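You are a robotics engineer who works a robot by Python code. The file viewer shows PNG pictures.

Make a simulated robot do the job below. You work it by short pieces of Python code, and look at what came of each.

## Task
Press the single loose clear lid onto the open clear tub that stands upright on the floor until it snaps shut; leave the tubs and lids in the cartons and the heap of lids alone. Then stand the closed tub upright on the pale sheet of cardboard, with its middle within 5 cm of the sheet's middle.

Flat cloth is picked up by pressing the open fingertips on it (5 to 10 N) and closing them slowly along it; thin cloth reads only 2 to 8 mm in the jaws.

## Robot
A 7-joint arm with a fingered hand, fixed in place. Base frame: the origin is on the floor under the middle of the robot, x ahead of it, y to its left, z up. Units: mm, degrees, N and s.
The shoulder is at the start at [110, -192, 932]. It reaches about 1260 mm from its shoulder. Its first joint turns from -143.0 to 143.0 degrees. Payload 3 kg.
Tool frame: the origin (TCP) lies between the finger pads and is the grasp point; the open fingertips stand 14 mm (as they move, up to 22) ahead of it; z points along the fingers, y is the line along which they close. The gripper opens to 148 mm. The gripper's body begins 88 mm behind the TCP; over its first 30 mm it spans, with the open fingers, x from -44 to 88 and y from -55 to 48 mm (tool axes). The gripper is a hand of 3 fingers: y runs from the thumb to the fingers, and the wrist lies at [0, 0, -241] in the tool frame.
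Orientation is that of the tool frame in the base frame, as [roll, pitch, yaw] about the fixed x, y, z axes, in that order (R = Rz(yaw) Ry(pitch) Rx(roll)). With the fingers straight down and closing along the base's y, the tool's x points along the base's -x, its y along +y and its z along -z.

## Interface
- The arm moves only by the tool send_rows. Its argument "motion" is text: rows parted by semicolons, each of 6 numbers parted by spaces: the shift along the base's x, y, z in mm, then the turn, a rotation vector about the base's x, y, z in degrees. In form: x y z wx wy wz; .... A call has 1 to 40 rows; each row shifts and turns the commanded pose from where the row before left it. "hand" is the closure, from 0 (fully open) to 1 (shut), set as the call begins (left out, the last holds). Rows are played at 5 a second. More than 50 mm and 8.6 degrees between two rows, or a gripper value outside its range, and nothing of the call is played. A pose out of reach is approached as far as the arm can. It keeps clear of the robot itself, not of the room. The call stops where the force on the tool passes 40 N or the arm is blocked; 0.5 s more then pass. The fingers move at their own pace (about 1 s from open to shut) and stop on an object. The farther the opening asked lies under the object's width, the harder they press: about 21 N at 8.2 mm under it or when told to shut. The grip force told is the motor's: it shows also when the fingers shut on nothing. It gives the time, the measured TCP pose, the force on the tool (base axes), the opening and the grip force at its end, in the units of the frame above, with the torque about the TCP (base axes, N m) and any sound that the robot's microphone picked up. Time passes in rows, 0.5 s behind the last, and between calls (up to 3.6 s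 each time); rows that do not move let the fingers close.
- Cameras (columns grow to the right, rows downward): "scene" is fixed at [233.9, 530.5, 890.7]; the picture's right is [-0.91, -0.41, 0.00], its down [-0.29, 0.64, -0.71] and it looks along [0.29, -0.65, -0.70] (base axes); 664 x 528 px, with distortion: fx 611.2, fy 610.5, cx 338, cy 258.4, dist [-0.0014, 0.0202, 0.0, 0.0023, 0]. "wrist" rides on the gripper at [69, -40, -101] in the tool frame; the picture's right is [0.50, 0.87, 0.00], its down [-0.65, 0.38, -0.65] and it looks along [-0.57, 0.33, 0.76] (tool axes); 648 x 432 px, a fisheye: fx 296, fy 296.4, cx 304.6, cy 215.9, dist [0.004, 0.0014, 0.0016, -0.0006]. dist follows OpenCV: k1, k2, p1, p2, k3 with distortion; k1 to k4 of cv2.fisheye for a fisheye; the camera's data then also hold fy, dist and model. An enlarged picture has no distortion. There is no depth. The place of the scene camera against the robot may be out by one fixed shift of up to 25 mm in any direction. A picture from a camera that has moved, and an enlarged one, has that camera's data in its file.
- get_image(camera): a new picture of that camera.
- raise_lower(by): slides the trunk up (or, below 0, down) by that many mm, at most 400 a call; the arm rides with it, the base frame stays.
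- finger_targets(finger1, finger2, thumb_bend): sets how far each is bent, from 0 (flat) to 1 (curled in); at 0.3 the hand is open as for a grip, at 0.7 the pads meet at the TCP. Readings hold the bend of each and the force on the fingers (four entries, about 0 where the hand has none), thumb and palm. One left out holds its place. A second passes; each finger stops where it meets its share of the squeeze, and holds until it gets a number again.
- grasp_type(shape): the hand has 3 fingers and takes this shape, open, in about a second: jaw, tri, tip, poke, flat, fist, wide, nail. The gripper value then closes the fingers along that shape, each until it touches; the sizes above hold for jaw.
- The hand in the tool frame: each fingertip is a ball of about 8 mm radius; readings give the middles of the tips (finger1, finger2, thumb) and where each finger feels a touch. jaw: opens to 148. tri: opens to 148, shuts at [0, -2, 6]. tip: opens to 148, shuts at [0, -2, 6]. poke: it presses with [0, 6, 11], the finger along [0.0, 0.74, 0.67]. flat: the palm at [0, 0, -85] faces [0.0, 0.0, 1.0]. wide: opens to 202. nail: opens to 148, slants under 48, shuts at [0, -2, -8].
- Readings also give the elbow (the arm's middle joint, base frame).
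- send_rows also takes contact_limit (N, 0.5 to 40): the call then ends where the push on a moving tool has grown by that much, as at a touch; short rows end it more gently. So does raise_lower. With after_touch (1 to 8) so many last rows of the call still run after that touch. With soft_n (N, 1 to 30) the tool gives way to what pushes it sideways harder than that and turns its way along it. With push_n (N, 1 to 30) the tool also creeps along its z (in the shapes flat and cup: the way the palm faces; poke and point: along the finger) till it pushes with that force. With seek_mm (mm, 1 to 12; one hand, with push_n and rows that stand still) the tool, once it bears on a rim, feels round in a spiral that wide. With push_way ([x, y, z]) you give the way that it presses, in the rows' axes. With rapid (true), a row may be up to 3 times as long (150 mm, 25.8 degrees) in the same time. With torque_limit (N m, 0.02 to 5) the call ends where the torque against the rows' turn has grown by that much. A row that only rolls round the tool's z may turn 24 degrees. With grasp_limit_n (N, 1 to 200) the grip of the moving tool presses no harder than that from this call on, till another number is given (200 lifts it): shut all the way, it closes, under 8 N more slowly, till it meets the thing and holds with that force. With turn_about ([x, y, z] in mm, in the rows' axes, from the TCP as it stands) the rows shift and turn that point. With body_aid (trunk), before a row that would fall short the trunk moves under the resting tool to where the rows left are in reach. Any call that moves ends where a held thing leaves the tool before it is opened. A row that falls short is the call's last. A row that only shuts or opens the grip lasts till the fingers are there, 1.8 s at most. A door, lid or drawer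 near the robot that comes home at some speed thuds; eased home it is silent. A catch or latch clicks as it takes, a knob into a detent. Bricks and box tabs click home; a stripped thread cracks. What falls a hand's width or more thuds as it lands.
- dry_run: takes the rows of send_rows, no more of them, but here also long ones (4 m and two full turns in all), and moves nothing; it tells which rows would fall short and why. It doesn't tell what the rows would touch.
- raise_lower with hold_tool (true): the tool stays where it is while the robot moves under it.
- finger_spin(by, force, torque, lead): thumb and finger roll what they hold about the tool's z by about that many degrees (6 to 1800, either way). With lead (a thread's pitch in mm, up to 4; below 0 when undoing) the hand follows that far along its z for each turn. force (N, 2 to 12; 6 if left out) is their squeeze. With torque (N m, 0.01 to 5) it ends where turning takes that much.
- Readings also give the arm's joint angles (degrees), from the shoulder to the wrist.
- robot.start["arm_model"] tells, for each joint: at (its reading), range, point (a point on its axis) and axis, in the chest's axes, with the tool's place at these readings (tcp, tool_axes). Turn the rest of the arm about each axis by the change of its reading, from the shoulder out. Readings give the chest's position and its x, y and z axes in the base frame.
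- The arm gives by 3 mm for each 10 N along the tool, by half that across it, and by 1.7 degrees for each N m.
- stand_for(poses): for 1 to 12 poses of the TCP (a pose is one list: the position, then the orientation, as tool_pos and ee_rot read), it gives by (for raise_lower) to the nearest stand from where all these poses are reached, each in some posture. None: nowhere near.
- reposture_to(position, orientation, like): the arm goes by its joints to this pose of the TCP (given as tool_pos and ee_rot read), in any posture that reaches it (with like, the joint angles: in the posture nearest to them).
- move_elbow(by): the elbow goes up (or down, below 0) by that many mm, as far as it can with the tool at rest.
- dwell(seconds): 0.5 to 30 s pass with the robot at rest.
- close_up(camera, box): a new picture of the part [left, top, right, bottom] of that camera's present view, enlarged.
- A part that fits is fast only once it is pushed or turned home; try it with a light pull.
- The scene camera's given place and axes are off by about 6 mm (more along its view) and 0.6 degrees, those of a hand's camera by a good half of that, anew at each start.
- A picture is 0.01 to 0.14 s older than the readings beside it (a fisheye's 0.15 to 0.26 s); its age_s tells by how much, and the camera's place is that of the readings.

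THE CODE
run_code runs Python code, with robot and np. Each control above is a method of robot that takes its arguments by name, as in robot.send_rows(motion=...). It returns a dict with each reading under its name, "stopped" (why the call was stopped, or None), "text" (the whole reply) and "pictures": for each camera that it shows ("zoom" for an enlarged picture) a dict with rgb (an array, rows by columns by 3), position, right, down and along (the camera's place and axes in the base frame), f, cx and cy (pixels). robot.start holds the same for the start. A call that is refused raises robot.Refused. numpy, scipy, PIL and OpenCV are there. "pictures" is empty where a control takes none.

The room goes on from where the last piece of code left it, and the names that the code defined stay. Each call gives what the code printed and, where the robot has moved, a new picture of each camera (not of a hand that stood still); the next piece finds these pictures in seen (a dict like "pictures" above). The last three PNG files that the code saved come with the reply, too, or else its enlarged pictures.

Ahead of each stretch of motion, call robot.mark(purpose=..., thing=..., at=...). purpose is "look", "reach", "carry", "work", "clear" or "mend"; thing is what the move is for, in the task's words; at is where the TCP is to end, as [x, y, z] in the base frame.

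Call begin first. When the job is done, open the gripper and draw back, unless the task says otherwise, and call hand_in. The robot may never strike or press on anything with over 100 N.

Request:
begin()

```text
The code runs in /workdir/runs/start0.
clock: 0.0
tool_pos: [505.4, -112.0, 245.3]
ee_rot: [-179.9, 0.0, -179.9]
contact_force: [0.4, -0.3, 0.1]
torque: [0.0, -0.04, 0.02]
grip_width: 147.5
gripper_force: 0.1
shape: jaw
bend: [0.3, 0.3, 0.3]
finger forces: [0.0, 0.0, 0.1, 0.0, 0.0, 0.0]
fingertips: [[70.6, 41.0, 6.2], [-71.3, 41.2, 5.9], [-1.0, -82.3, 6.1]]
joint angles: [-7.7, 2.6, 30.0, 35.2, 76.4, -39.3, -32.9]
elbow: [368.4, -329.3, 492.8]
trunk travel left (down, up): [-50.0, 840.0]
chest position: [-2.3, 0.6, 847.3]
chest axes: [[1.0, 0.0, 0.0018], [0.0, 1.0, -0.0013], [-0.0018, 0.0013, 1.0]]
at 0 s; pictures: scene, wrist
```

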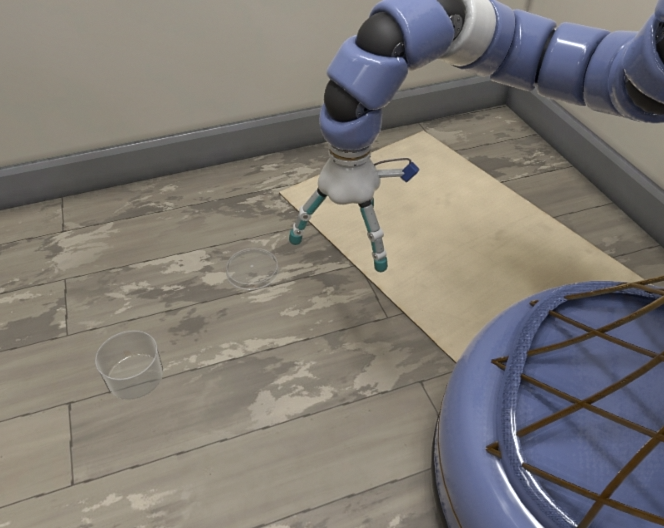

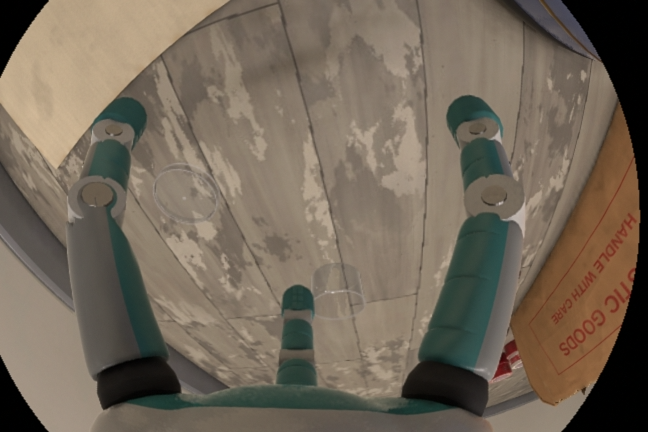

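```python
print(robot.start.keys())
for k,v in robot.start['pictures'].items():
    print(k,{a:b for a,b in v.items() if a!='rgb'})
print(robot.start['arm_model'])
z1=robot.close_up(camera='scene',box=[80,315,180,410])
z2=robot.close_up(camera='scene',box=[205,225,305,315])
for z in (z1,z2):
    print({a:b for a,b in z['pictures']['zoom'].items() if a!='rgb'}, z['pictures']['zoom']['rgb'].shape)
```

```text
dict_keys(['stopped', 'text', 'clock', 'tool_pos', 'ee_rot', 'contact_force', 'torque', 'grip_width', 'gripper_force', 'shape', 'bend', 'finger forces', 'fingertips', 'joint angles', 'elbow', 'trunk travel left (down, up)', 'chest position', 'chest axes', 'pictures', 'arm_model'])
scene {'position': array([233.9, 530.5, 890.7]), 'right': array([-0.9132, -0.4075,  0.    ]), 'down': array([-0.2869,  0.643 , -0.7101]), 'along': array([ 0.2893, -0.6485, -0.7041]), 'f': 611.2, 'cx': 338.0, 'cy': 258.4, 'fy': 610.5, 'dist': array([-0.0014,  0.0202,  0.    ,  0.0023,  0.    ]), 'model': 'radial', 'age_s': 0.133}
wrist {'position': array([ 436.8, -148.9,  346.2]), 'right': array([-0.4994,  0.8663, -0.0022]), 'down': array([0.6554, 0.3795, 0.653 ]), 'along': array([ 0.5666,  0.3246, -0.7573]), 'f': 296.0, 'cx': 304.6, 'cy': 215.9, 'fy': 296.4, 'dist': array([ 0.004 ,  0.0014,  0.0016, -0.0006]), 'model': 'fisheye', 'age_s': 0.227}
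{'at': [-7.69, 2.57, 30.01, 35.19, 76.35, -39.32, -32.9], 'range': [[-141.0, 141.0], [-24.0, 37.0], [-36.0, 36.0], [-17.0, 37.0], [-164.0, 164.0], [-39.0, 39.0], [-172.0, 172.0]], 'point': [[111.7, -193.3, 84.2], [121.8, -191.5, -159.6], [146.6, -228.1, -306.7], [367.7, -329.2, -355.1], [406.0, -270.3, -317.8], [508.0, -112.1, -363.4], [507.8, -112.1, -423.4]], 'axis': [[-0.0018, 0.0013, -1.0], [0.4012, -2.9731, -0.0047], [-1.9647, -0.2647, -0.2647], [-0.1866, -2.047, 3.4315], [0.4809, 0.7412, 0.4683], [2.5193, -1.6288, -0.0094], [-0.0029, 0.0012, -1.0]], 'slides': [False, False, False, False, False, False, False], 'tcp': [507.3, -111.9, -604.1], 'tool_axes': [[-1.0, -0.0004, 0.0029], [-0.0004, 1.0, 0.0012], [-0.0029, 0.0012, -1.0]]}
{'position': array([233.9, 530.5, 890.7]), 'right': array([-0.9132, -0.4075,  0.    ]), 'down': array([-0.2869,  0.643 , -0.7101]), 'along': array([ 0.2893, -0.6485, -0.7041]), 'f': 3359.7, 'cx': 1477.9, 'cy': -311.9, 'age_s': 0.133} (524, 664, 3)
{'position': array([233.9, 530.5, 890.7]), 'right': array([-0.9132, -0.4075,  0.    ]), 'down': array([-0.2869,  0.643 , -0.7101]), 'along': array([ 0.2893, -0.6485, -0.7041]), 'f': 3548.8, 'cx': 814.7, 'cy': 194.1, 'age_s': 0.133} (524, 664, 3)
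at 0 s; pictures: 002_zoom.png, 003_zoom.png
```

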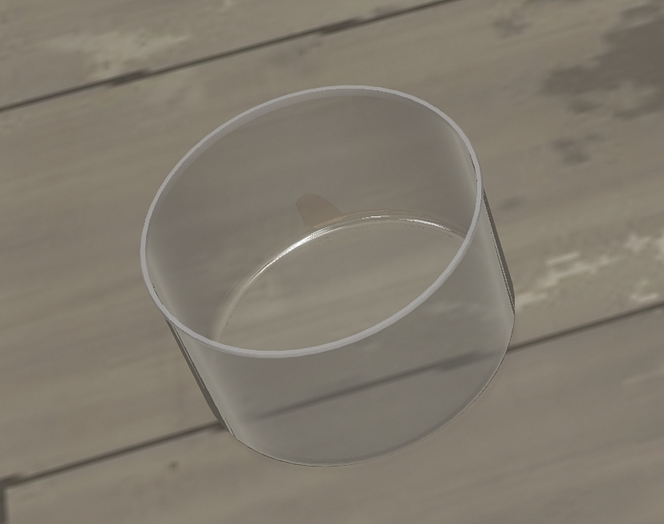

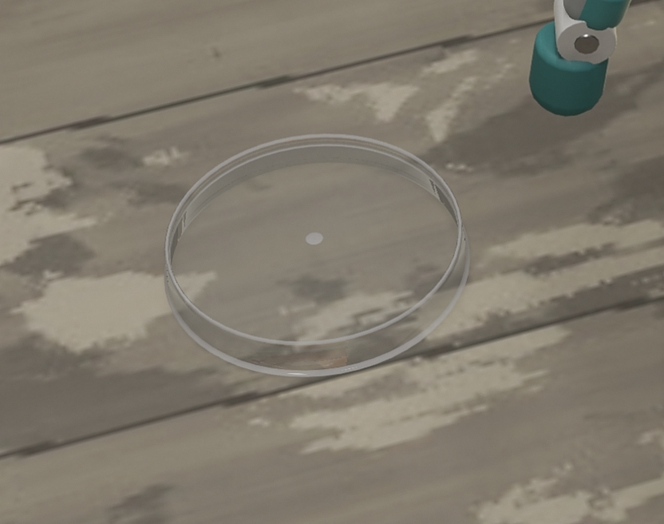

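```python
z3=robot.close_up(camera='wrist',box=[140,150,235,240])
z4=robot.close_up(camera='wrist',box=[292,245,385,335])
for z in (z3,z4):
    print({a:b for a,b in z['pictures']['zoom'].items() if a!='rgb'}, z['pictures']['zoom']['rgb'].shape)
import os; print(os.listdir('.'))
```

```text
{'position': array([ 436.8, -148.9,  346.2]), 'right': array([-0.4994,  0.8663, -0.0022]), 'down': array([0.6554, 0.3795, 0.653 ]), 'along': array([ 0.5666,  0.3246, -0.7573]), 'f': 1651.9, 'cx': 1044.2, 'cy': 457.4, 'age_s': 0.227} (648, 648, 3)
{'position': array([ 436.8, -148.9,  346.2]), 'right': array([-0.4994,  0.8663, -0.0022]), 'down': array([0.6554, 0.3795, 0.653 ]), 'along': array([ 0.5666,  0.3246, -0.7573]), 'f': 1905.9, 'cx': 85.8, 'cy': -185.8, 'age_s': 0.227} (648, 648, 3)
['now.json', '.link', '.new', '.mark', '.shown', 'printed.txt', 'pics']
at 0 s; pictures: 004_zoom.png, 005_zoom.png
```

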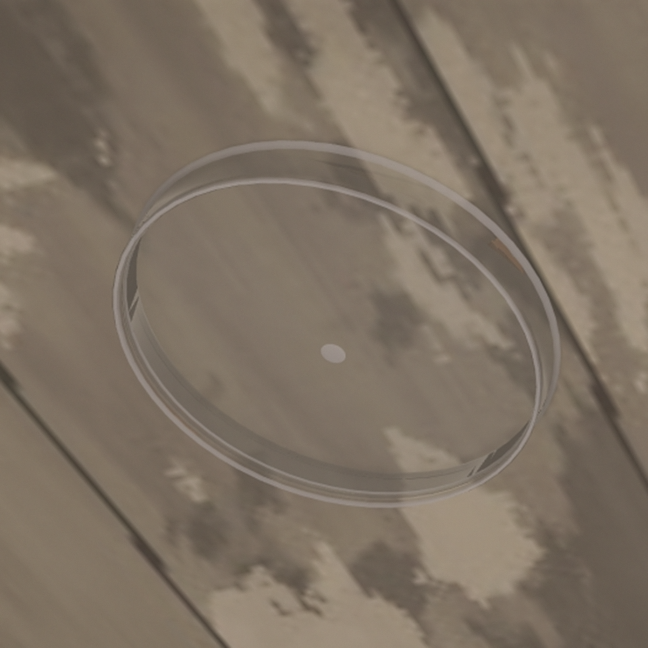

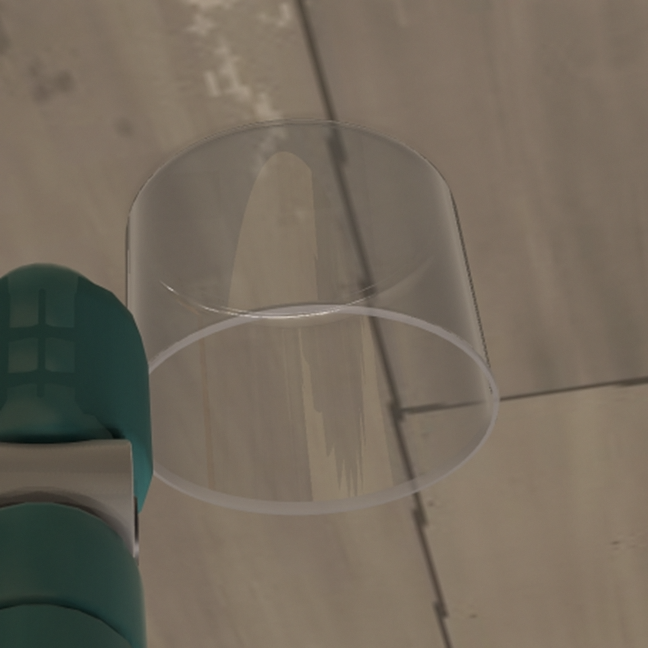

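```python
import cv2
from scipy.optimize import least_squares
from scipy.ndimage import map_coordinates, gaussian_filter
from PIL import Image
Z1,Z2,Z3,Z4=[z['pictures']['zoom'] for z in (z1,z2,z3,z4)]
def ray(c,u,v):
    d=c['along']+c['right']*(u-c['cx'])/c['f']+c['down']*(v-c['cy'])/c.get('fy',c['f'])
    return d/np.linalg.norm(d)
def hit(c,u,v,z):
    d=ray(c,u,v); return c['position']+d*(z-c['position'][2])/d[2]
def proj(c,P):
    q=np.atleast_2d(P)-c['position']
    A=np.stack([c['right'],c['down'],c['along']],1)
    k=np.linalg.solve(A,q.T).T
    return np.stack([c['cx']+c['f']*k[:,0]/k[:,2],c['cy']+c['f']*k[:,1]/k[:,2]],1)
def circ(x,y,z,r,n=180):
    t=np.linspace(0,2*np.pi,n,endpoint=False)
    return np.stack([x+r*np.cos(t),y+r*np.sin(t),z+0*t],1)
def fitc(c,pts,z):
    P=np.array([hit(c,u,v,z) for u,v in pts])[:,:2]
    s=least_squares(lambda p:np.hypot(*(P-p[:2]).T)-p[2],[*P.mean(0),40])
    return s.x.round(1),np.abs(s.fun).max().round(2)
tub_s=[(143,255),(350,88),(480,190),(270,354),(200,143),(420,300),(170,318),(440,112)]
tubb_s=[(320,466),(235,437),(514,320),(450,416),(380,215),(300,242)]
tub_w=[(320,309),(497,400),(310,510),(150,370),(155,468),(430,332),(440,479)]
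tubb_w=[(300,120),(130,210),(452,195),(290,318),(200,138),(400,143)]
lid_s=[(167,252),(322,136),(463,228),(300,343),(230,159),(400,319)]
lidb_s=[(310,374),(165,275),(468,255),(210,348),(420,335)]
lid_w=[(116,290),(280,180),(541,395),(390,505),(200,440),(450,236)]
lidb_w=[(295,144),(558,350),(170,184),(440,185)]
for z in (50,60,70,80):
    print('tub rim',z,fitc(Z1,tub_s,z),fitc(Z4,tub_w,z))
print('tub base',fitc(Z1,tubb_s,0),fitc(Z4,tubb_w,0))
for z in (8,12,16):
    print('lid top',z,fitc(Z2,lid_s,z),fitc(Z3,lid_w,z), hit(Z2,314,239,z).round(1),hit(Z3,333,353,z).round(1))
print('lid base',fitc(Z2,lidb_s,0),fitc(Z3,lidb_w,0))
S=robot.start['pictures']['scene']
for p in [(279,192),(423,131),(456,361),(641,279)]:
    print(p,hit(S,*p,0).round())
```

```text
tub rim 50 (array([812. , 111.9,  50.2]), np.float64(0.4)) (array([820.9, 145.3,  51.3]), np.float64(1.1))
tub rim 60 (array([805.1, 116.9,  49.6]), np.float64(0.39)) (array([808. , 135.3,  49.6]), np.float64(1.06))
tub rim 70 (array([798.3, 121.9,  49. ]), np.float64(0.39)) (array([795. , 125.4,  47.9]), np.float64(1.02))
tub rim 80 (array([791.4, 126.9,  48.4]), np.float64(0.38)) (array([782. , 115.5,  46.1]), np.float64(0.99))
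tub base (array([803.3, 118.8,  46.7]), np.float64(1.38)) (array([803.9, 130.9,  47.5]), np.float64(0.69))
lid top 8 (array([ 747.3, -192.4,   51.2]), np.float64(0.61)) (array([ 751.2, -179.3,   52.4]), np.float64(0.5)) [ 747. -191.    8.] [ 750.6 -179.6    8. ]
lid top 12 (array([ 745. , -189.1,   51. ]), np.float64(0.61)) (array([ 747.5, -178.9,   51.8]), np.float64(0.5)) [ 744.7 -187.7   12. ] [ 746.9 -179.2   12. ]
lid top 16 (array([ 742.6, -185.8,   50.8]), np.float64(0.61)) (array([ 743.8, -178.6,   51.1]), np.float64(0.49)) [ 742.4 -184.5   16. ] [ 743.2 -178.9   16. ]
lid base (array([ 745.2, -188.2,   52.6]), np.float64(0.49)) (array([ 745.9, -178.8,   52.7]), np.float64(0.14))
(279, 192) [ 815. -434.    0.]
(423, 131) [ 590. -814.    0.]
(456, 361) [ 304. -139.    0.]
(641, 279) [  22. -483.    0.]
at 0 s; pictures: none, as the robot has not moved
```

```python
p0=np.array(robot.start['tool_pos'])
def rowstr(rows): return '; '.join(' '.join(f'{v:.2f}' for v in r) for r in rows)
wp=[np.array(x,float) for x in [p0,(746,-179,80),(746,-179,22),(746,-179,110),(803,131,110),(803,131,65),(803,131,45),(803,131,120),(400,-450,120),(400,-450,48)]]
rows=[list(b-a)+[0,0,0] for a,b in zip(wp,wp[1:])]
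print(robot.dry_run(motion=rowstr(rows))['text'])
rows[7][5]=-130
print(robot.dry_run(motion=rowstr(rows))['text'])
print(robot.stand_for(poses=[list(w)+[180,0,180] for w in wp[1:]])['text'])
z5=robot.close_up(camera='scene',box=[400,200,664,420])
z6=robot.close_up(camera='wrist',box=[0,0,330,220])
```

```text
would fall short: row 4, 5, 6, 7, 8, 9 (row 4: the arm can't take that pose from this posture; short by 19.0 mm and 0.0 degrees; another posture of the arm reaches the last pose; with body_aid the robot looks for a place from which the rows are in reach)
fingertips at the last pose, as now bent (base frame): [[330.0, -408.0, 42.0], [472.0, -408.0, 42.0], [401.0, -531.0, 42.0]]
would fall short: row 4, 5, 6, 7 (row 4: the arm can't take that pose from this posture; short by 19.0 mm and 0.0 degrees; another posture of the arm reaches the last pose; with body_aid the robot looks for a place from which the rows are in reach)
fingertips at the last pose, as now bent (base frame): [[478.0, -421.0, 42.0], [387.0, -530.0, 42.0], [338.0, -397.0, 42.0]]
by: None
at 0 s; pictures: scene, wrist, 009_zoom.png, 010_zoom.png
```

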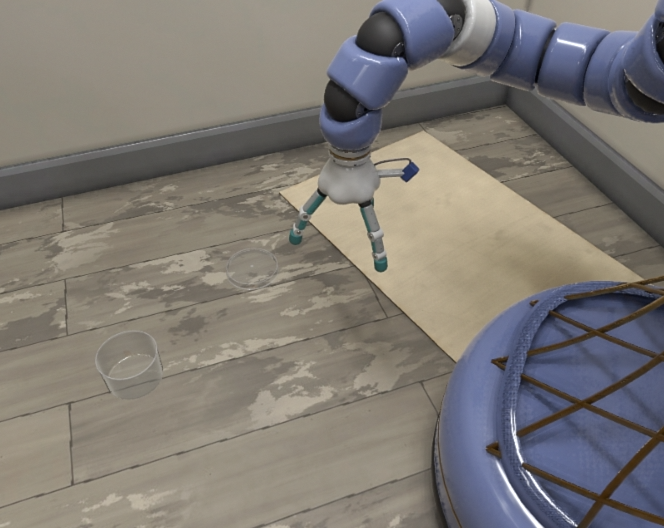

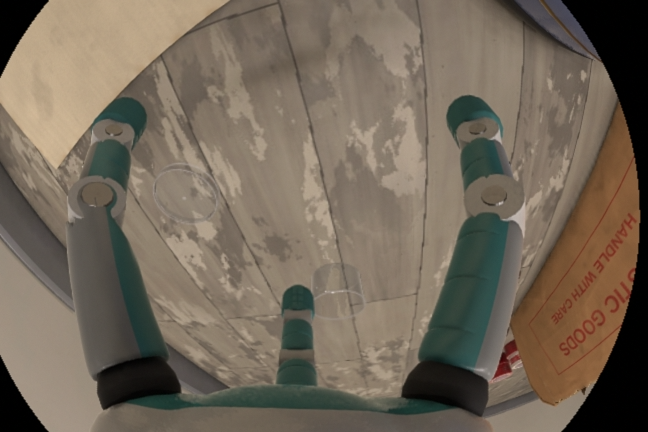

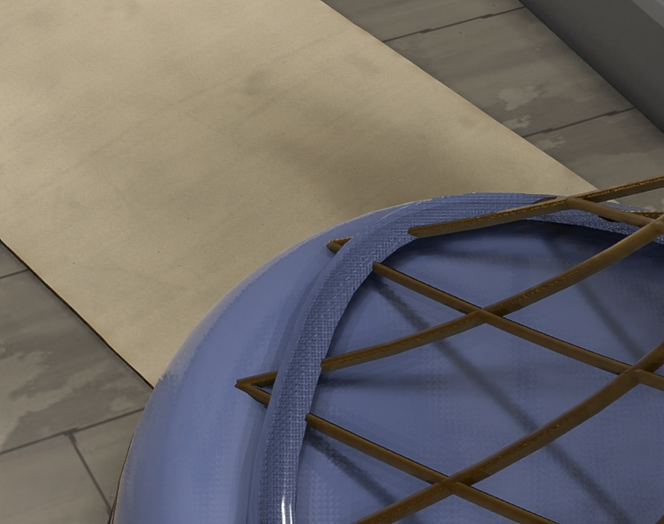

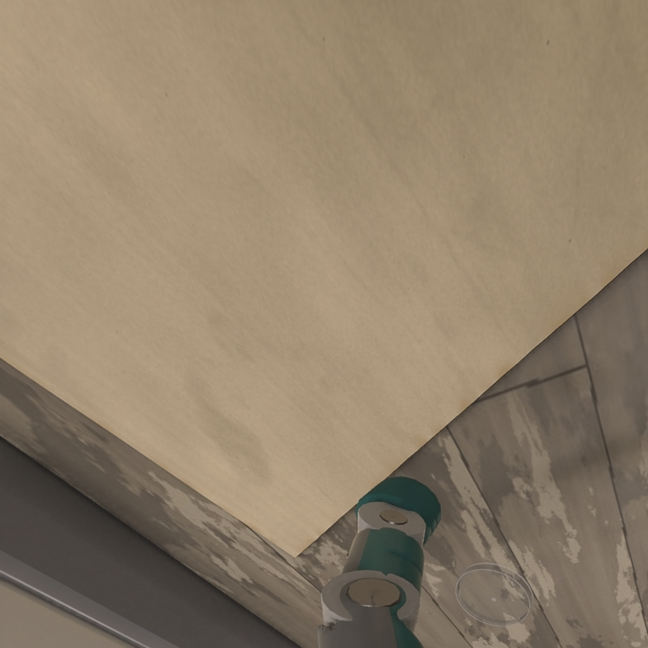

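```python
for w in [(746,-179,22),(803,131,110),(803,131,90),(803,131,70),(803,131,50),(400,-450,48)]:
    print(w,robot.stand_for(poses=[list(w)+[180,0,180]])['text'])
    print('   ',robot.dry_run(motion=rowstr([list(np.array(w)-p0)+[0,0,0]]))['text'].split('\n')[0])
from scipy.spatial.transform import Rotation as Rot
AM=robot.start['arm_model']
CH=np.array(robot.start['chest position']); CA=np.array(robot.start['chest axes']).T
def fk(q,dz=0):
    p=np.array(AM['tcp']); R=np.array(AM['tool_axes']).T
    for i in range(6,-1,-1):
        a=np.array(AM['axis'][i]); r=Rot.from_rotvec(a*np.radians(q[i]-AM['at'][i])).as_matrix()
        c=np.array(AM['point'][i]); p=c+r@(p-c); R=r@R
    return CH+CA@p+[0,0,dz],CA@R
print(fk(AM['at']))
lo,hi=np.array(AM['range']).T
def ik(p,R,dz=0,q0=None):
    q0=np.clip(AM['at'] if q0 is None else q0,lo+.01,hi-.01)
    def f(q):
        a,b=fk(q,dz); return np.r_[a-p,Rot.from_matrix(b@R.T).as_rotvec()*500,(q-q0)*0.003]
    s=least_squares(f,q0,bounds=(lo,hi)); return s.x.round(1),np.linalg.norm(s.fun[:3]).round(1),np.degrees(np.linalg.norm(s.fun[3:6])/500).round(2)
R0=Rot.from_euler('xyz',[180,0,180],degrees=True).as_matrix()
for dz in (0,-50):
  for w in [(746,-179,22),(803,131,110),(803,131,90),(803,131,70),(803,131,50),(400,-450,48)]:
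    print(dz,w,ik(np.array(w),R0,dz))
```

```text
(746, -179, 22) by: 0.0
    every row is in reach
(803, 131, 110) by: None
    would fall short: row 1 (row 1: the arm can't take that pose from this posture; short by 14.0 mm and 0.0 degrees; the last pose is in reach with the trunk moved by -50.0 mm; with body_aid the robot looks for a place from which the rows are in reach)
(803, 131, 90) by: None
    would fall short: row 1 (row 1: the arm can't take that pose from this posture; short by 23.0 mm and 0.0 degrees; the last pose is in reach with the trunk moved by -50.0 mm; with body_aid the robot looks for a place from which the rows are in reach)
(803, 131, 70) by: None
    would fall short: row 1 (row 1: the arm can't take that pose from this posture; short by 34.0 mm and 0.0 degrees; no clear posture reaches the last pose from here; it does with the tool turned by [11.0, -11.0, 0.0] degrees about the base axes; with body_aid the robot looks for a place from which the rows are in reach)
(803, 131, 50) by: None
    would fall short: row 1 (row 1: the arm can't take that pose from this posture; short by 45.0 mm and 0.0 degrees; no clear posture reaches the last pose from here; it does with the tool turned by [21.0, -21.0, 0.0] degrees about the base axes; with body_aid the robot looks for a place from which the rows are in reach)
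(400, -450, 48) by: 0.0
    every row is in reach
(array([ 506.08738, -112.08533,  244.25861]), array([[-1.00000522e+00, -4.02160000e-04, -1.10000000e-03],
       [-3.96230000e-04,  1.00000156e+00, -1.00000000e-04],
       [ 1.10052000e-03, -1.00720000e-04, -1.00000678e+00]]))
0 (746, -179, 22) (array([-12.5,   6.9,   6.8,  15.6,  12.2, -26.2, -83.8]), np.float64(120.5), np.float64(5.09))
0 (803, 131, 110) (array([-35.8,  10.3,   7.1,  15.6,  11.4, -28.6, -60.8]), np.float64(177.1), np.float64(8.17))
0 (803, 131, 90) (array([-35.8,   9.8,   7.1,  15.6,  11.4, -28. , -60.7]), np.float64(185.1), np.float64(8.39))
0 (803, 131, 70) (array([-35.9,   9.4,   7.1,  15.6,  11.5, -27.5, -60.6]), np.float64(193.5), np.float64(8.61))
0 (803, 131, 50) (array([-36. ,   9. ,   7. ,  15.6,  11.5, -27. , -60.4]), np.float64(202.3), np.float64(8.83))
0 (400, -450, 48) (array([  18.1,   -4.3,   36. ,   24.6,   70.4,  -26.6, -100. ]), np.float64(0.0), np.float64(0.0))
-50 (746, -179, 22) (array([-12.2,   8.1,   7. ,  15.6,  12.2, -27.7, -84.2]), np.float64(95.6), np.float64(4.28))
-50 (803, 131, 110) (array([-35.6,  11.4,   7.2,  15.6,  11.2, -29.9, -61.2]), np.float64(158.9), np.float64(7.65))
-50 (803, 131, 90) (array([-35.7,  11. ,   7.2,  15.6,  11.3, -29.3, -61. ]), np.float64(165.9), np.float64(7.86))
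-50 (803, 131, 70) (array([-35.7,  10.5,   7.2,  15.6,  11.4, -28.8, -60.9]), np.float64(173.2), np.float64(8.07))
-50 (803, 131, 50) (array([-35.8,  10.1,   7.1,  15.6,  11.4, -28.3, -60.8]), np.float64(181.0), np.float64(8.28))
-50 (400, -450, 48) (array([ 29. ,  -2.9,  36. ,  29.3,  70.1, -30.1, -93.2]), np.float64(0.0), np.float64(0.0))
at 0 s; pictures: scene, wrist
```

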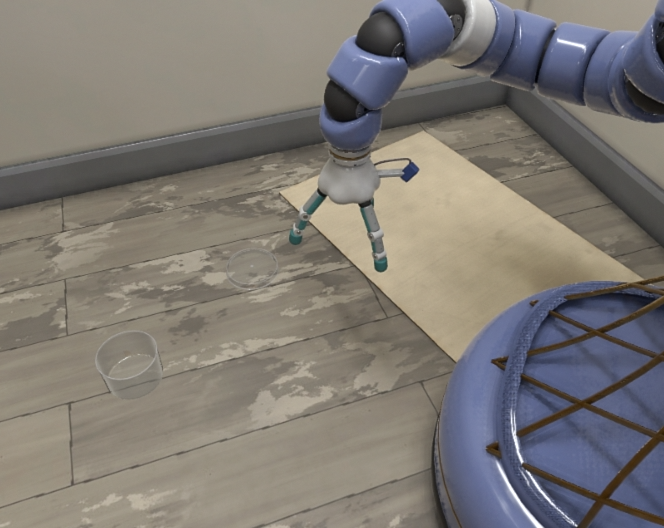

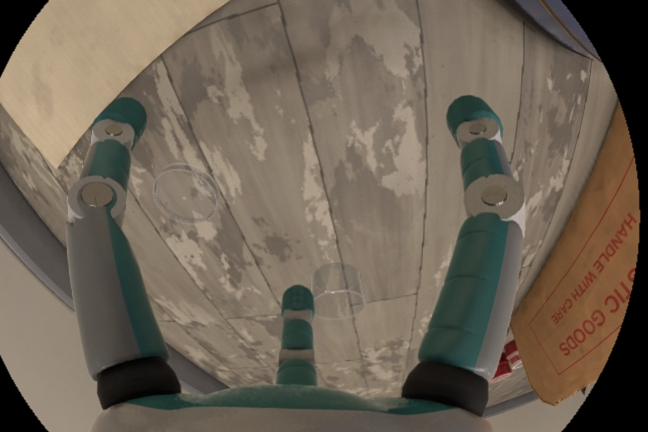

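```python
import re,time
sh=np.array([110,-192.]); T=np.array([803,131.]); u=(T-sh)/np.linalg.norm(T-sh); print(u)
def leanvec(deg,u=u): # fingers point outward along u
    return np.array([u[1],-u[0],0])*deg
def dr(w,rv=(0,0,0)):
    t=robot.dry_run(motion=rowstr([list(np.array(w)-p0)+list(rv)]))['text'].split('\n')[0]
    m=re.search(r'short by ([\d.]+) mm',t)
    return ('ok' if 'every row' in t else (m.group(1) if m else '?')+(' T'+re.search(r'trunk moved by ([-\d.]+)',t).group(1) if 'trunk moved' in t else ' no'))
print(Rot.from_rotvec(np.radians(leanvec(10))).apply([0,0,-1]))
t0=time.time()
for lean in (0,2,4,6,10,15):
    print(lean,[(z,dr((803,131,z),leanvec(lean))) for z in (85,75,65,55,45)])
print(time.time()-t0)
```

```text
[0.90638352 0.42245581]
[ 0.15739185  0.07335868 -0.98480775]
0 [(85, '26.0 no'), (75, '31.0 no'), (65, '37.0 no'), (55, '41.0 no'), (45, '47.0 no')]
2 [(85, '18.0 T-50.0'), (75, '23.0 T-50.0'), (65, '28.0 no'), (55, '34.0 no'), (45, '39.0 no')]
4 [(85, '9.0 T-50.0'), (75, '14.0 T-50.0'), (65, '20.0 T-50.0'), (55, '25.0 T-50.0'), (45, '31.0 no')]
6 [(85, 'ok'), (75, '6.0 T-50.0'), (65, '11.0 T-50.0'), (55, '18.0 T-50.0'), (45, '23.0 T-50.0')]
10 [(85, 'ok'), (75, 'ok'), (65, 'ok'), (55, 'ok'), (45, '7.0 T-50.0')]
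15 [(85, 'ok'), (75, 'ok'), (65, 'ok'), (55, 'ok'), (45, 'ok')]
8.072685241699219
at 0 s; pictures: scene, wrist
```

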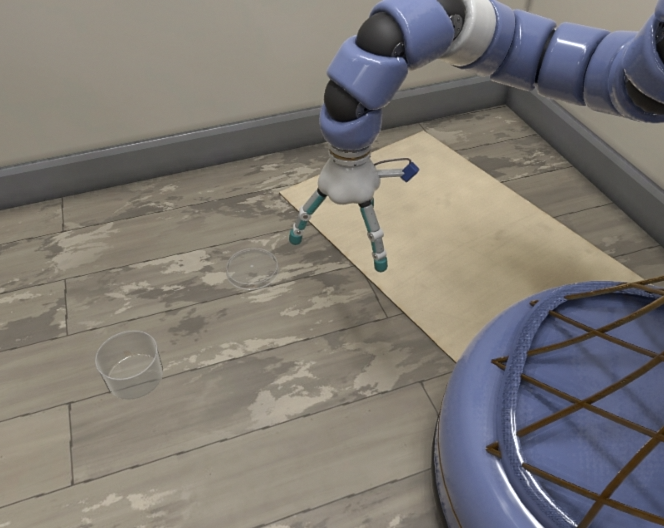

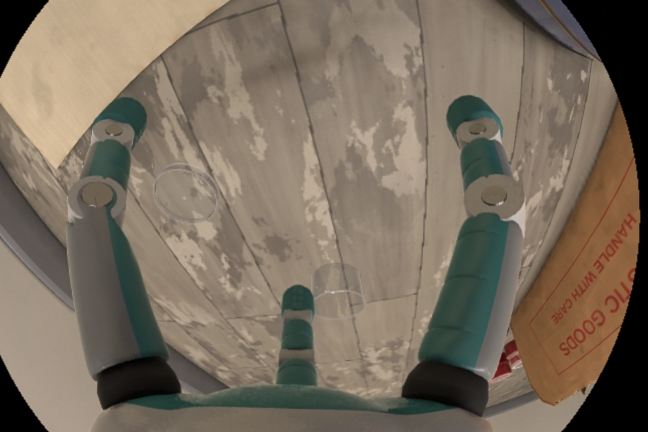

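```python
last=robot.start
def Rof(r): return Rot.from_euler('xyz',r['ee_rot'],degrees=True)
RD=Rot.from_matrix(R0)
def lean(deg,base=RD): return Rot.from_rotvec(np.radians(leanvec(deg)))*base
def plan(pts,R1=None,step=38,rstep=7,start=None,rspan=(0,1),n=None):
    """smooth path through pts (corners rounded), eased at both ends; turn spread over rspan of the way"""
    s=start or last
    P=np.array([s['tool_pos']]+[list(p) for p in pts],float); Ra=Rof(s)
    rv=np.zeros(3) if R1 is None else np.degrees((R1*Ra.inv()).as_rotvec())
    D=[P[0]]
    for i in range(1,len(P)-1):
        a,b,c=P[i-1:i+2]; k=min(45,np.linalg.norm(b-a)*.45,np.linalg.norm(c-b)*.45)
        A=b+(a-b)/np.linalg.norm(a-b)*k; C=b+(c-b)/np.linalg.norm(c-b)*k
        D+= [(1-t)**2*A+2*t*(1-t)*b+t*t*C for t in np.linspace(0,1,12)]
    D=np.array(D+[P[-1]]); L=np.r_[0,np.cumsum(np.linalg.norm(np.diff(D,axis=0),axis=1))]
    if n is None: n=int(max(np.ceil(L[-1]/step),np.ceil(np.linalg.norm(rv)/rstep/(rspan[1]-rspan[0])),1))+2
    w=np.minimum(np.minimum(np.arange(n)+1,n-np.arange(n))/3,1); f=np.r_[0,np.cumsum(w)/w.sum()]
    Q=np.stack([np.interp(f*L[-1],L,D[:,k]) for k in range(3)],1)
    g=np.clip((f-rspan[0])/(rspan[1]-rspan[0]),0,1)
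    return np.c_[np.diff(Q,axis=0),np.diff(g)[:,None]*rv]
def show(r):
    for k in ('stopped','clock','tool_pos','ee_rot','contact_force','torque','grip_width','gripper_force','bend','finger forces','fingertips','joint angles','trunk travel left (down, up)'):
        print(k,r.get(k),end=' | ')
    ex=[k for k in r if k not in robot.start]
    print({k:r[k] for k in ex})
def go(rows,**kw):
    global last
    last=robot.send_rows(motion=rowstr(rows),**kw); show(last); return last
RL=lean(14); ax=RL.apply([0,0,1])
G=np.r_[T-3*u,52]
pre=G-70*ax
rows=plan([pre],RL)
print(rows.round(1))
d=robot.dry_run(motion=rowstr(list(rows)+[list(70*ax)+[0,0,0]]))['text']; print(d)
if 'every row' in d:
    robot.mark(purpose='reach',thing='open clear tub',at=list(G.round()))
    go(rows)
    print(last['text'])
```

```text
[[  8.5   7.1  -3.8   0.2  -0.4  -0. ]
 [ 16.9  14.2  -7.6   0.4  -0.8  -0. ]
 [ 25.4  21.3 -11.4   0.5  -1.2  -0. ]
 [ 25.4  21.3 -11.4   0.5  -1.2  -0. ]
 [ 25.4  21.3 -11.4   0.5  -1.2  -0. ]
 [ 25.4  21.3 -11.4   0.5  -1.2  -0. ]
 [ 25.4  21.3 -11.4   0.5  -1.2  -0. ]
 [ 25.4  21.3 -11.4   0.5  -1.2  -0. ]
 [ 25.4  21.3 -11.4   0.5  -1.2  -0. ]
 [ 25.4  21.3 -11.4   0.5  -1.2  -0. ]
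 [ 25.4  21.3 -11.4   0.5  -1.2  -0. ]
 [ 16.9  14.2  -7.6   0.4  -0.8  -0. ]
 [  8.5   7.1  -3.8   0.2  -0.4  -0. ]]
every row is in reach
fingertips at the last pose, as now bent (base frame): [[733.0, 172.0, 35.0], [872.0, 171.0, 66.0], [803.0, 49.0, 37.0]]
stopped None | clock 3.8 | tool_pos [784.6, 124.1, 119.8] | ee_rot [173.9, 12.5, 179.3] | contact_force [-0.4, 0.4, 0.4] | torque [0.0, 0.01, -0.05] | grip_width 147.5 | gripper_force 0.1 | bend [0.3, 0.3, 0.3] | finger forces [0.0, 0.0, 0.0, 0.0, 0.1, 0.1] | fingertips [[70.6, 41.0, 6.2], [-71.3, 41.2, 5.9], [-1.0, -82.3, 6.1]] | joint angles [-60.6, 13.1, 22.6, 8.8, 33.7, -23.8, -65.1] | trunk travel left (down, up) [-50.0, 840.0] | {"joints allow a turn about the tool's z of": [260.0, -110.0]}
clock: 3.8
tool_pos: [784.6, 124.1, 119.8]
ee_rot: [173.9, 12.5, 179.3]
contact_force: [-0.4, 0.4, 0.4]
torque: [0.0, 0.01, -0.05]
grip_width: 147.5
gripper_force: 0.1
shape: jaw
bend: [0.3, 0.3, 0.3]
finger forces: [0.0, 0.0, 0.0, 0.0, 0.1, 0.1]
fingertips: [[70.6, 41.0, 6.2], [-71.3, 41.2, 5.9], [-1.0, -82.3, 6.1]]
joint angles: [-60.6, 13.1, 22.6, 8.8, 33.7, -23.8, -65.1]
elbow: [492.7, -13.5, 464.4]
joints allow a turn about the tool's z of: [260.0, -110.0]
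trunk travel left (down, up): [-50.0, 840.0]
chest position: [-0.8, 2.0, 855.0]
chest axes: [[1.0, 0.0, 0.0011], [0.0, 1.0, -0.0023], [-0.0011, 0.0023, 1.0]]
at 4 s; pictures: scene, wrist
```

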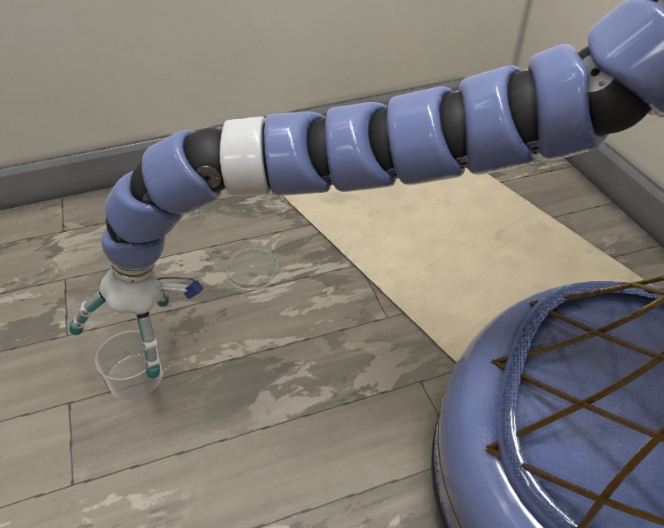

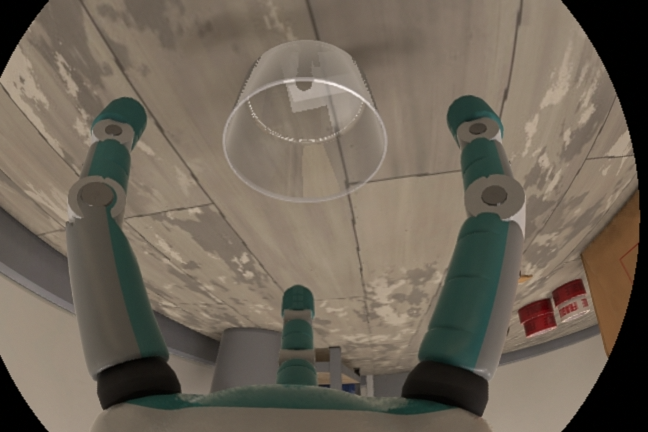

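```python
z7=robot.close_up(camera='wrist',box=[210,25,400,215]); Z7=z7['pictures']['zoom']
print({a:b for a,b in Z7.items() if a!='rgb'})
r_pre=last; W1=seen['wrist']
```

```text
{'position': array([696.5,  74.3, 197.8]), 'right': array([-0.498 ,  0.867 , -0.0177]), 'down': array([0.4939, 0.3003, 0.816 ]), 'along': array([ 0.7128,  0.3977, -0.5778]), 'f': 832.6, 'cx': 322.4, 'cy': 650.5, 'age_s': 0.228}
at 4 s; pictures: 059_zoom.png
```

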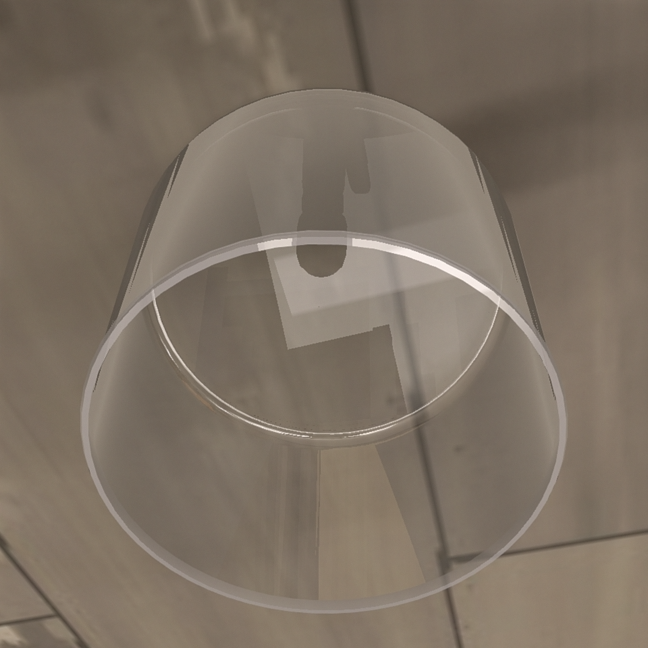

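```python
def ridge(c,cir,w=8,sig=1.5,n=120,mask=None):
    im=c['rgb'].astype(float); g=gaussian_filter(im[...,2]-0.6*im[...,0],sig)
    p=proj(c,circ(*cir,n)); t=np.roll(p,-1,0)-np.roll(p,1,0); nn=np.c_[t[:,1],-t[:,0]]; nn/=np.linalg.norm(nn,axis=1)[:,None]
    s=np.arange(-w,w+.01,.25); out=[]
    for a,b in zip(p,nn):
        q=a+s[:,None]*b
        if q.min()<2 or q[:,0].max()>g.shape[1]-3 or q[:,1].max()>g.shape[0]-3: continue
        if mask and not mask(*a): continue
        v=map_coordinates(g,q.T[::-1],order=1); i=v.argmax()
        if 2<i<len(s)-3 and v[i]-max(v[:i].min(),v[i:].min())>3:
            base=max(v[:i].min(),v[i:].min()); ww=np.clip(v-(base+v[i])/2,0,None); out.append((q*ww[:,None]).sum(0)/ww.sum())
    return np.array(out)
def fitr(c,pts,z):
    P=np.array([hit(c,u_,v_,z) for u_,v_ in pts])[:,:2]
    s=least_squares(lambda p:np.hypot(*(P-p[:2]).T)-p[2],[*P.mean(0),45],loss='soft_l1',f_scale=.2)
    return s.x.round(2),np.median(np.abs(s.fun)).round(2),len(P)
def overlay(c,cirs,name,pts=None):
    im=c['rgb'].copy()
    for ci,col in zip(cirs,[(255,0,0),(0,255,0),(0,120,255),(255,255,0)]):
        for p in proj(c,circ(*ci,72)): cv2.circle(im,(int(round(p[0])),int(round(p[1]))),1,col,-1)
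    if pts is not None:
        for p in pts: cv2.circle(im,(int(round(p[0])),int(round(p[1]))),1,(255,0,255),-1)
    Image.fromarray(im).save(name)
tub7=[(86,425),(320,237),(562,425),(322,607),(150,295),(500,301),(150,545),(480,562)]
tub7b=[(322,89),(188,146),(470,148),(250,104),(400,103),(322,446)]
def refine(c,pts,z,**k):
    f=fitc(c,pts,z)[0]
    for _ in range(2):
        e=ridge(c,(f[0],f[1],z,f[2]),**k); f=fitr(c,e,z)[0]
    return e
e1=refine(Z1,tub_s,64); e4=refine(Z4,tub_w,64,w=12,mask=lambda a,b:a>165); e7=refine(Z7,tub7,64,w=12)
for z in (60,62,64,66,68):
    print(z,fitr(Z1,e1,z),fitr(Z4,e4,z),fitr(Z7,e7,z))
print('base',fitc(Z7,tub7b,0),fitc(Z7,tub7b,2))
```

```text
60 (array([805.37, 116.8 ,  49.49]), np.float64(0.09), 120) (array([807.35, 134.76,  49.58]), np.float64(0.22), 96) (array([806.25, 134.63,  50.71]), np.float64(0.12), 120)
62 (array([803.99, 117.79,  49.37]), np.float64(0.09), 120) (array([804.76, 132.78,  49.23]), np.float64(0.22), 96) (array([804.66, 133.76,  49.97]), np.float64(0.11), 120)
64 (array([802.61, 118.79,  49.25]), np.float64(0.09), 120) (array([802.17, 130.8 ,  48.88]), np.float64(0.22), 96) (array([803.07, 132.88,  49.23]), np.float64(0.11), 120)
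66 (array([801.24, 119.78,  49.13]), np.float64(0.09), 120) (array([799.58, 128.82,  48.54]), np.float64(0.21), 96) (array([801.47, 132.01,  48.5 ]), np.float64(0.11), 120)
68 (array([799.86, 120.78,  49.01]), np.float64(0.09), 120) (array([796.99, 126.83,  48.19]), np.float64(0.21), 96) (array([799.88, 131.13,  47.76]), np.float64(0.11), 120)
base (array([804.3, 133.8,  48.3]), np.float64(0.12)) (array([803.2, 133.2,  47.8]), np.float64(0.12))
at 4 s; pictures: none, as the robot has not moved
```

```python
T=np.array([803.5,133.0]); G=np.r_[T-3*u,52]
robot.mark(purpose='reach',thing='open clear tub',at=list(G.round()))
rows=plan([G],RL,step=20)
print(robot.dry_run(motion=rowstr(rows))['text'])
go(rows,hand=0.08)
if last['stopped'] is None:
    go([[0]*6],hand=1,grasp_limit_n=10)
```

```text
every row is in reach
fingertips at the last pose, as now bent (base frame): [[734.0, 173.0, 35.0], [872.0, 171.0, 66.0], [804.0, 50.0, 38.0]]
stopped None | clock 5.5 | tool_pos [802.1, 129.8, 52.1] | ee_rot [173.8, 12.8, 179.3] | contact_force [0.8, 0.2, 0.1] | torque [-0.02, 0.0, 0.02] | grip_width 133.8 | gripper_force 0.0 | bend [0.34, 0.34, 0.35] | finger forces [0.0, 0.1, 0.0, 0.0, 0.0, 0.0] | fingertips [[64.7, 37.6, 6.5], [-64.9, 36.5, 6.0], [-0.7, -76.5, 6.5]] | joint angles [-47.1, 19.2, 13.0, 0.3, 18.0, -16.2, -73.9] | trunk travel left (down, up) [-50.0, 840.0] | {"joints allow a turn about the tool's z of": [240.0, -100.0]}
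stopped None | clock 7.8 | tool_pos [802.4, 129.6, 52.6] | ee_rot [173.8, 12.8, 179.3] | contact_force [-0.1, -1.0, 0.1] | torque [-0.04, 0.05, 0.01] | grip_width 92.8 | gripper_force 10.0 | bend [0.46, 0.46, 0.44] | finger forces [8.3, 8.1, 0.0, 0.0, 7.6, 0.1] | fingertips [[46.4, 26.3, 6.3], [-46.9, 26.3, 6.8], [-0.2, -59.2, 5.9]] | joint angles [-47.2, 19.2, 13.0, 0.4, 18.0, -16.2, -73.9] | trunk travel left (down, up) [-50.0, 840.0] | {'mean force': [-0.03, 0.03, 0.03], 'touch': [[40.5, 22.6, 7.8], [-42.4, 23.8, 4.2], [-0.1, -52.9, 5.4]], "joints allow a turn about the tool's z of": [240.0, -100.0]}
at 8 s; pictures: scene, wrist
```

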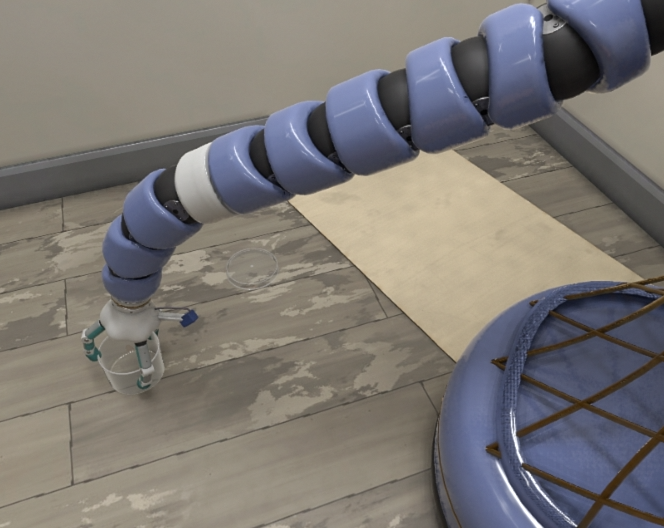

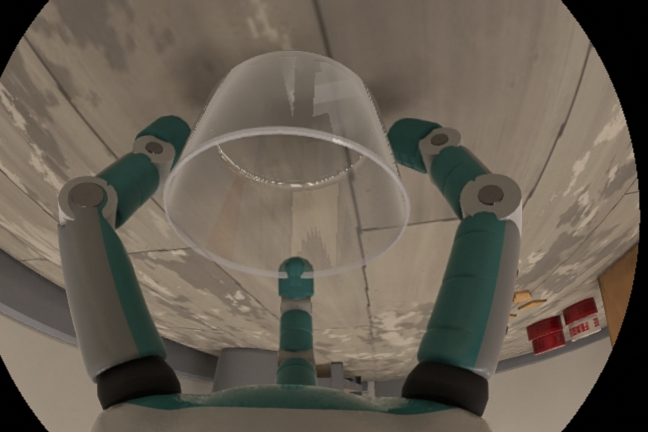

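```python
z8=robot.close_up(camera='wrist',box=[150,35,425,300]); Z8=z8['pictures']['zoom']
z9=robot.close_up(camera='scene',box=[75,305,185,405]); Z9=z9['pictures']['zoom']
def circ3(p,r,n=120):
    t=np.linspace(0,2*np.pi,n,endpoint=False)
    return np.array(p[:3])+Rot.from_rotvec(np.radians([p[3],p[4],0])).apply(np.stack([r*np.cos(t),r*np.sin(t),0*t],1))
def res3(c,pts,p,r):
    nrm=Rot.from_rotvec(np.radians([p[3],p[4],0])).apply([0,0,1])
    D=np.array([ray(c,*q) for q in pts]); k=((p[:3]-c['position'])@nrm)/(D@nrm)
    return np.linalg.norm(c['position']+D*k[:,None]-p[:3],axis=1)-r
def fit3(c,pts,p0,r):
    s=least_squares(lambda p:res3(c,pts,p,r),p0,loss='soft_l1',f_scale=.2); return s.x.round(2),np.median(np.abs(s.fun)).round(2)
print(fit3(Z7,e7,np.array([803,133,64,0,0.]),49.25))
overlay(Z8,[(803.1,132.9,64,49.25),(803.8,133.5,1,48)],'o8.png')
overlay(Z9,[(802.6,118.8,64,49.25),(803,119,1,48)],'o9.png')
```

```text
(array([ 8.0285e+02,  1.3277e+02,  6.4390e+01, -2.7000e-01,  3.6000e-01]), np.float64(0.07))
at 8 s; pictures: o8.png, o9.png
```

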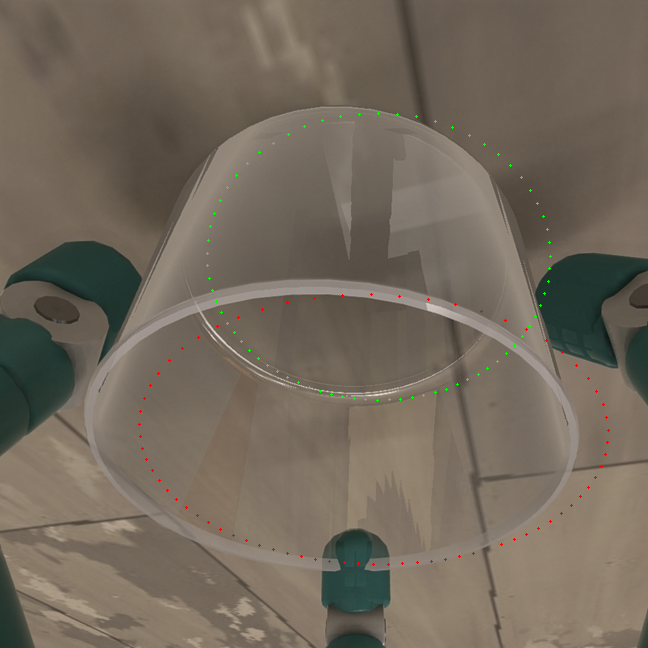

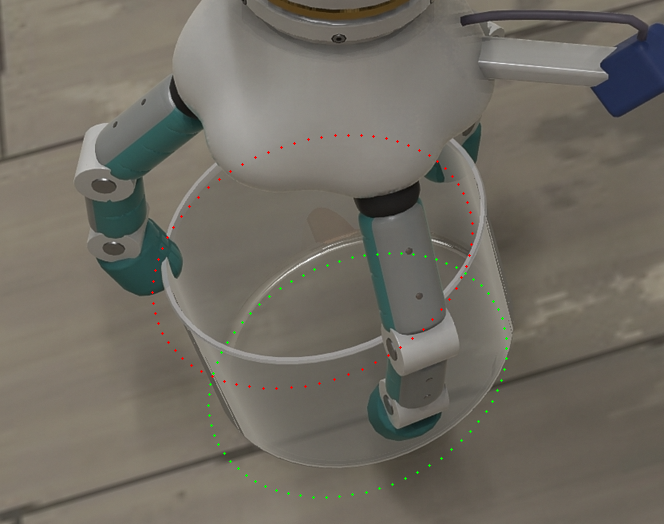

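```python
np.set_printoptions(suppress=True,precision=2)
def ridge3(c,p,r,w=8,sig=1.5,n=120,mask=None):
    im=c['rgb'].astype(float); g=gaussian_filter(im[...,2]-0.6*im[...,0],sig)
    pp=proj(c,circ3(p,r,n)); t=np.roll(pp,-1,0)-np.roll(pp,1,0); nn=np.c_[t[:,1],-t[:,0]]; nn/=np.linalg.norm(nn,axis=1)[:,None]
    s=np.arange(-w,w+.01,.25); out=[]
    for a,b in zip(pp,nn):
        q=a+s[:,None]*b
        if q.min()<2 or q[:,0].max()>g.shape[1]-3 or q[:,1].max()>g.shape[0]-3: continue
        if mask and not mask(*a): continue
        v=map_coordinates(g,q.T[::-1],order=1); i=v.argmax()
        if 2<i<len(s)-3 and v[i]-max(v[:i].min(),v[i:].min())>3:
            base=max(v[:i].min(),v[i:].min()); ww=np.clip(v-(base+v[i])/2,0,None); out.append((q*ww[:,None]).sum(0)/ww.sum())
    return np.array(out)
t8=[(90,415),(325,287),(574,440),(400,566),(200,532),(150,330),(480,325),(520,522),(270,557)]
p,_=fit3(Z8,t8,np.array([803,125,64,0,0.]),49.25); print(p,_)
e8=ridge3(Z8,p,49.25,w=12); p8,_=fit3(Z8,e8,p,49.25); print(p8,_,len(e8))
print('base',fitc(Z8,[(340,106),(218,148),(490,172),(270,117),(420,122),(350,403)],1))
t9=[(164,275),(280,360),(484,200),(200,335),(350,348),(470,255),(200,187),(465,152)]
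print(fit3(Z9,t9,np.array([803,110,64,0,0.]),49.25))
print('base',fitc(Z9,[(330,467),(243,435),(512,330),(450,428),(390,458)],1))
```

```text
[805.72 125.7   64.91   1.55  -0.32] 0.19
[804.56 124.62  66.24  -0.15   0.25] 0.19 101
base (array([808.3, 126.4,  49.7]), np.float64(0.12))
(array([799.14, 113.82,  72.87,   1.34,   2.05]), np.float64(0.05))
base (array([807.1, 109.1,  47.7]), np.float64(0.16))
at 8 s; pictures: none, as the robot has not moved
```

```python
c=np.array(last['tool_pos']); D=np.array([712,35,c[2]])
rows=plan([c+[-10,-10,20],D+[10,10,20],D+[0,0,5]],step=28)
print(robot.dry_run(motion=rowstr(list(rows)+[[0,0,-10,0,0,0],[0,0,0,*(-leanvec(14))]]))['text'])
robot.mark(purpose='carry',thing='open clear tub, to within reach for pressing the lid',at=list(D.round()))
go(rows)
if last['stopped'] is None:
    go([[0,0,-2,0,0,0]]*4,contact_limit=2.5)
```

```text
every row is in reach
fingertips at the last pose, as now bent (base frame): [[666.0, 62.0, 41.0], [759.0, 62.0, 41.0], [712.0, -23.0, 41.0]]
stopped None | clock 10.1 | tool_pos [712.3, 35.2, 56.0] | ee_rot [173.9, 12.8, 179.3] | contact_force [-0.5, 0.3, -0.1] | torque [-0.01, 0.0, -0.02] | grip_width 92.3 | gripper_force 10.2 | bend [0.46, 0.46, 0.44] | finger forces [8.3, 8.0, 0.0, 0.0, 7.4, 0.0] | fingertips [[44.6, 26.4, 5.7], [-46.9, 26.3, 6.8], [-0.2, -59.2, 5.9]] | joint angles [-70.2, 24.6, 31.0, -12.1, 43.6, -8.8, -117.3] | trunk travel left (down, up) [-50.0, 840.0] | {'touch': [[41.1, 23.6, 6.4], [-43.4, 23.0, 4.2], [-0.6, -53.1, 6.6]], "joints allow a turn about the tool's z of": [300.0, -70.0]}
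stopped stopped in row 4: the force on the tool changed by as much as was asked; the commanded pose now lies on the row's line, as far along as the tool got | clock 11.5 | tool_pos [712.8, 36.2, 51.4] | ee_rot [174.0, 12.6, 179.3] | contact_force [-0.3, 0.8, 0.8] | torque [0.0, 0.02, -0.01] | grip_width 92.4 | gripper_force 10.3 | bend [0.46, 0.46, 0.44] | finger forces [9.8, 8.8, 0.0, 0.0, 8.1, 0.0] | fingertips [[45.7, 25.0, 6.5], [-46.5, 25.5, 6.0], [-0.2, -59.2, 5.9]] | joint angles [-69.8, 24.4, 30.5, -11.9, 43.9, -8.9, -116.8] | trunk travel left (down, up) [-50.0, 840.0] | {'touch': [[40.5, 22.5, 6.4], [-42.0, 23.4, 3.3], [-0.3, -54.3, 6.5]], "joints allow a turn about the tool's z of": [310.0, -80.0], 'stopped in row 4': "the force on the tool changed by as much as was asked; the commanded pose now lies on the row's line, as far along as the tool got"}
at 11 s; pictures: scene, wrist
```

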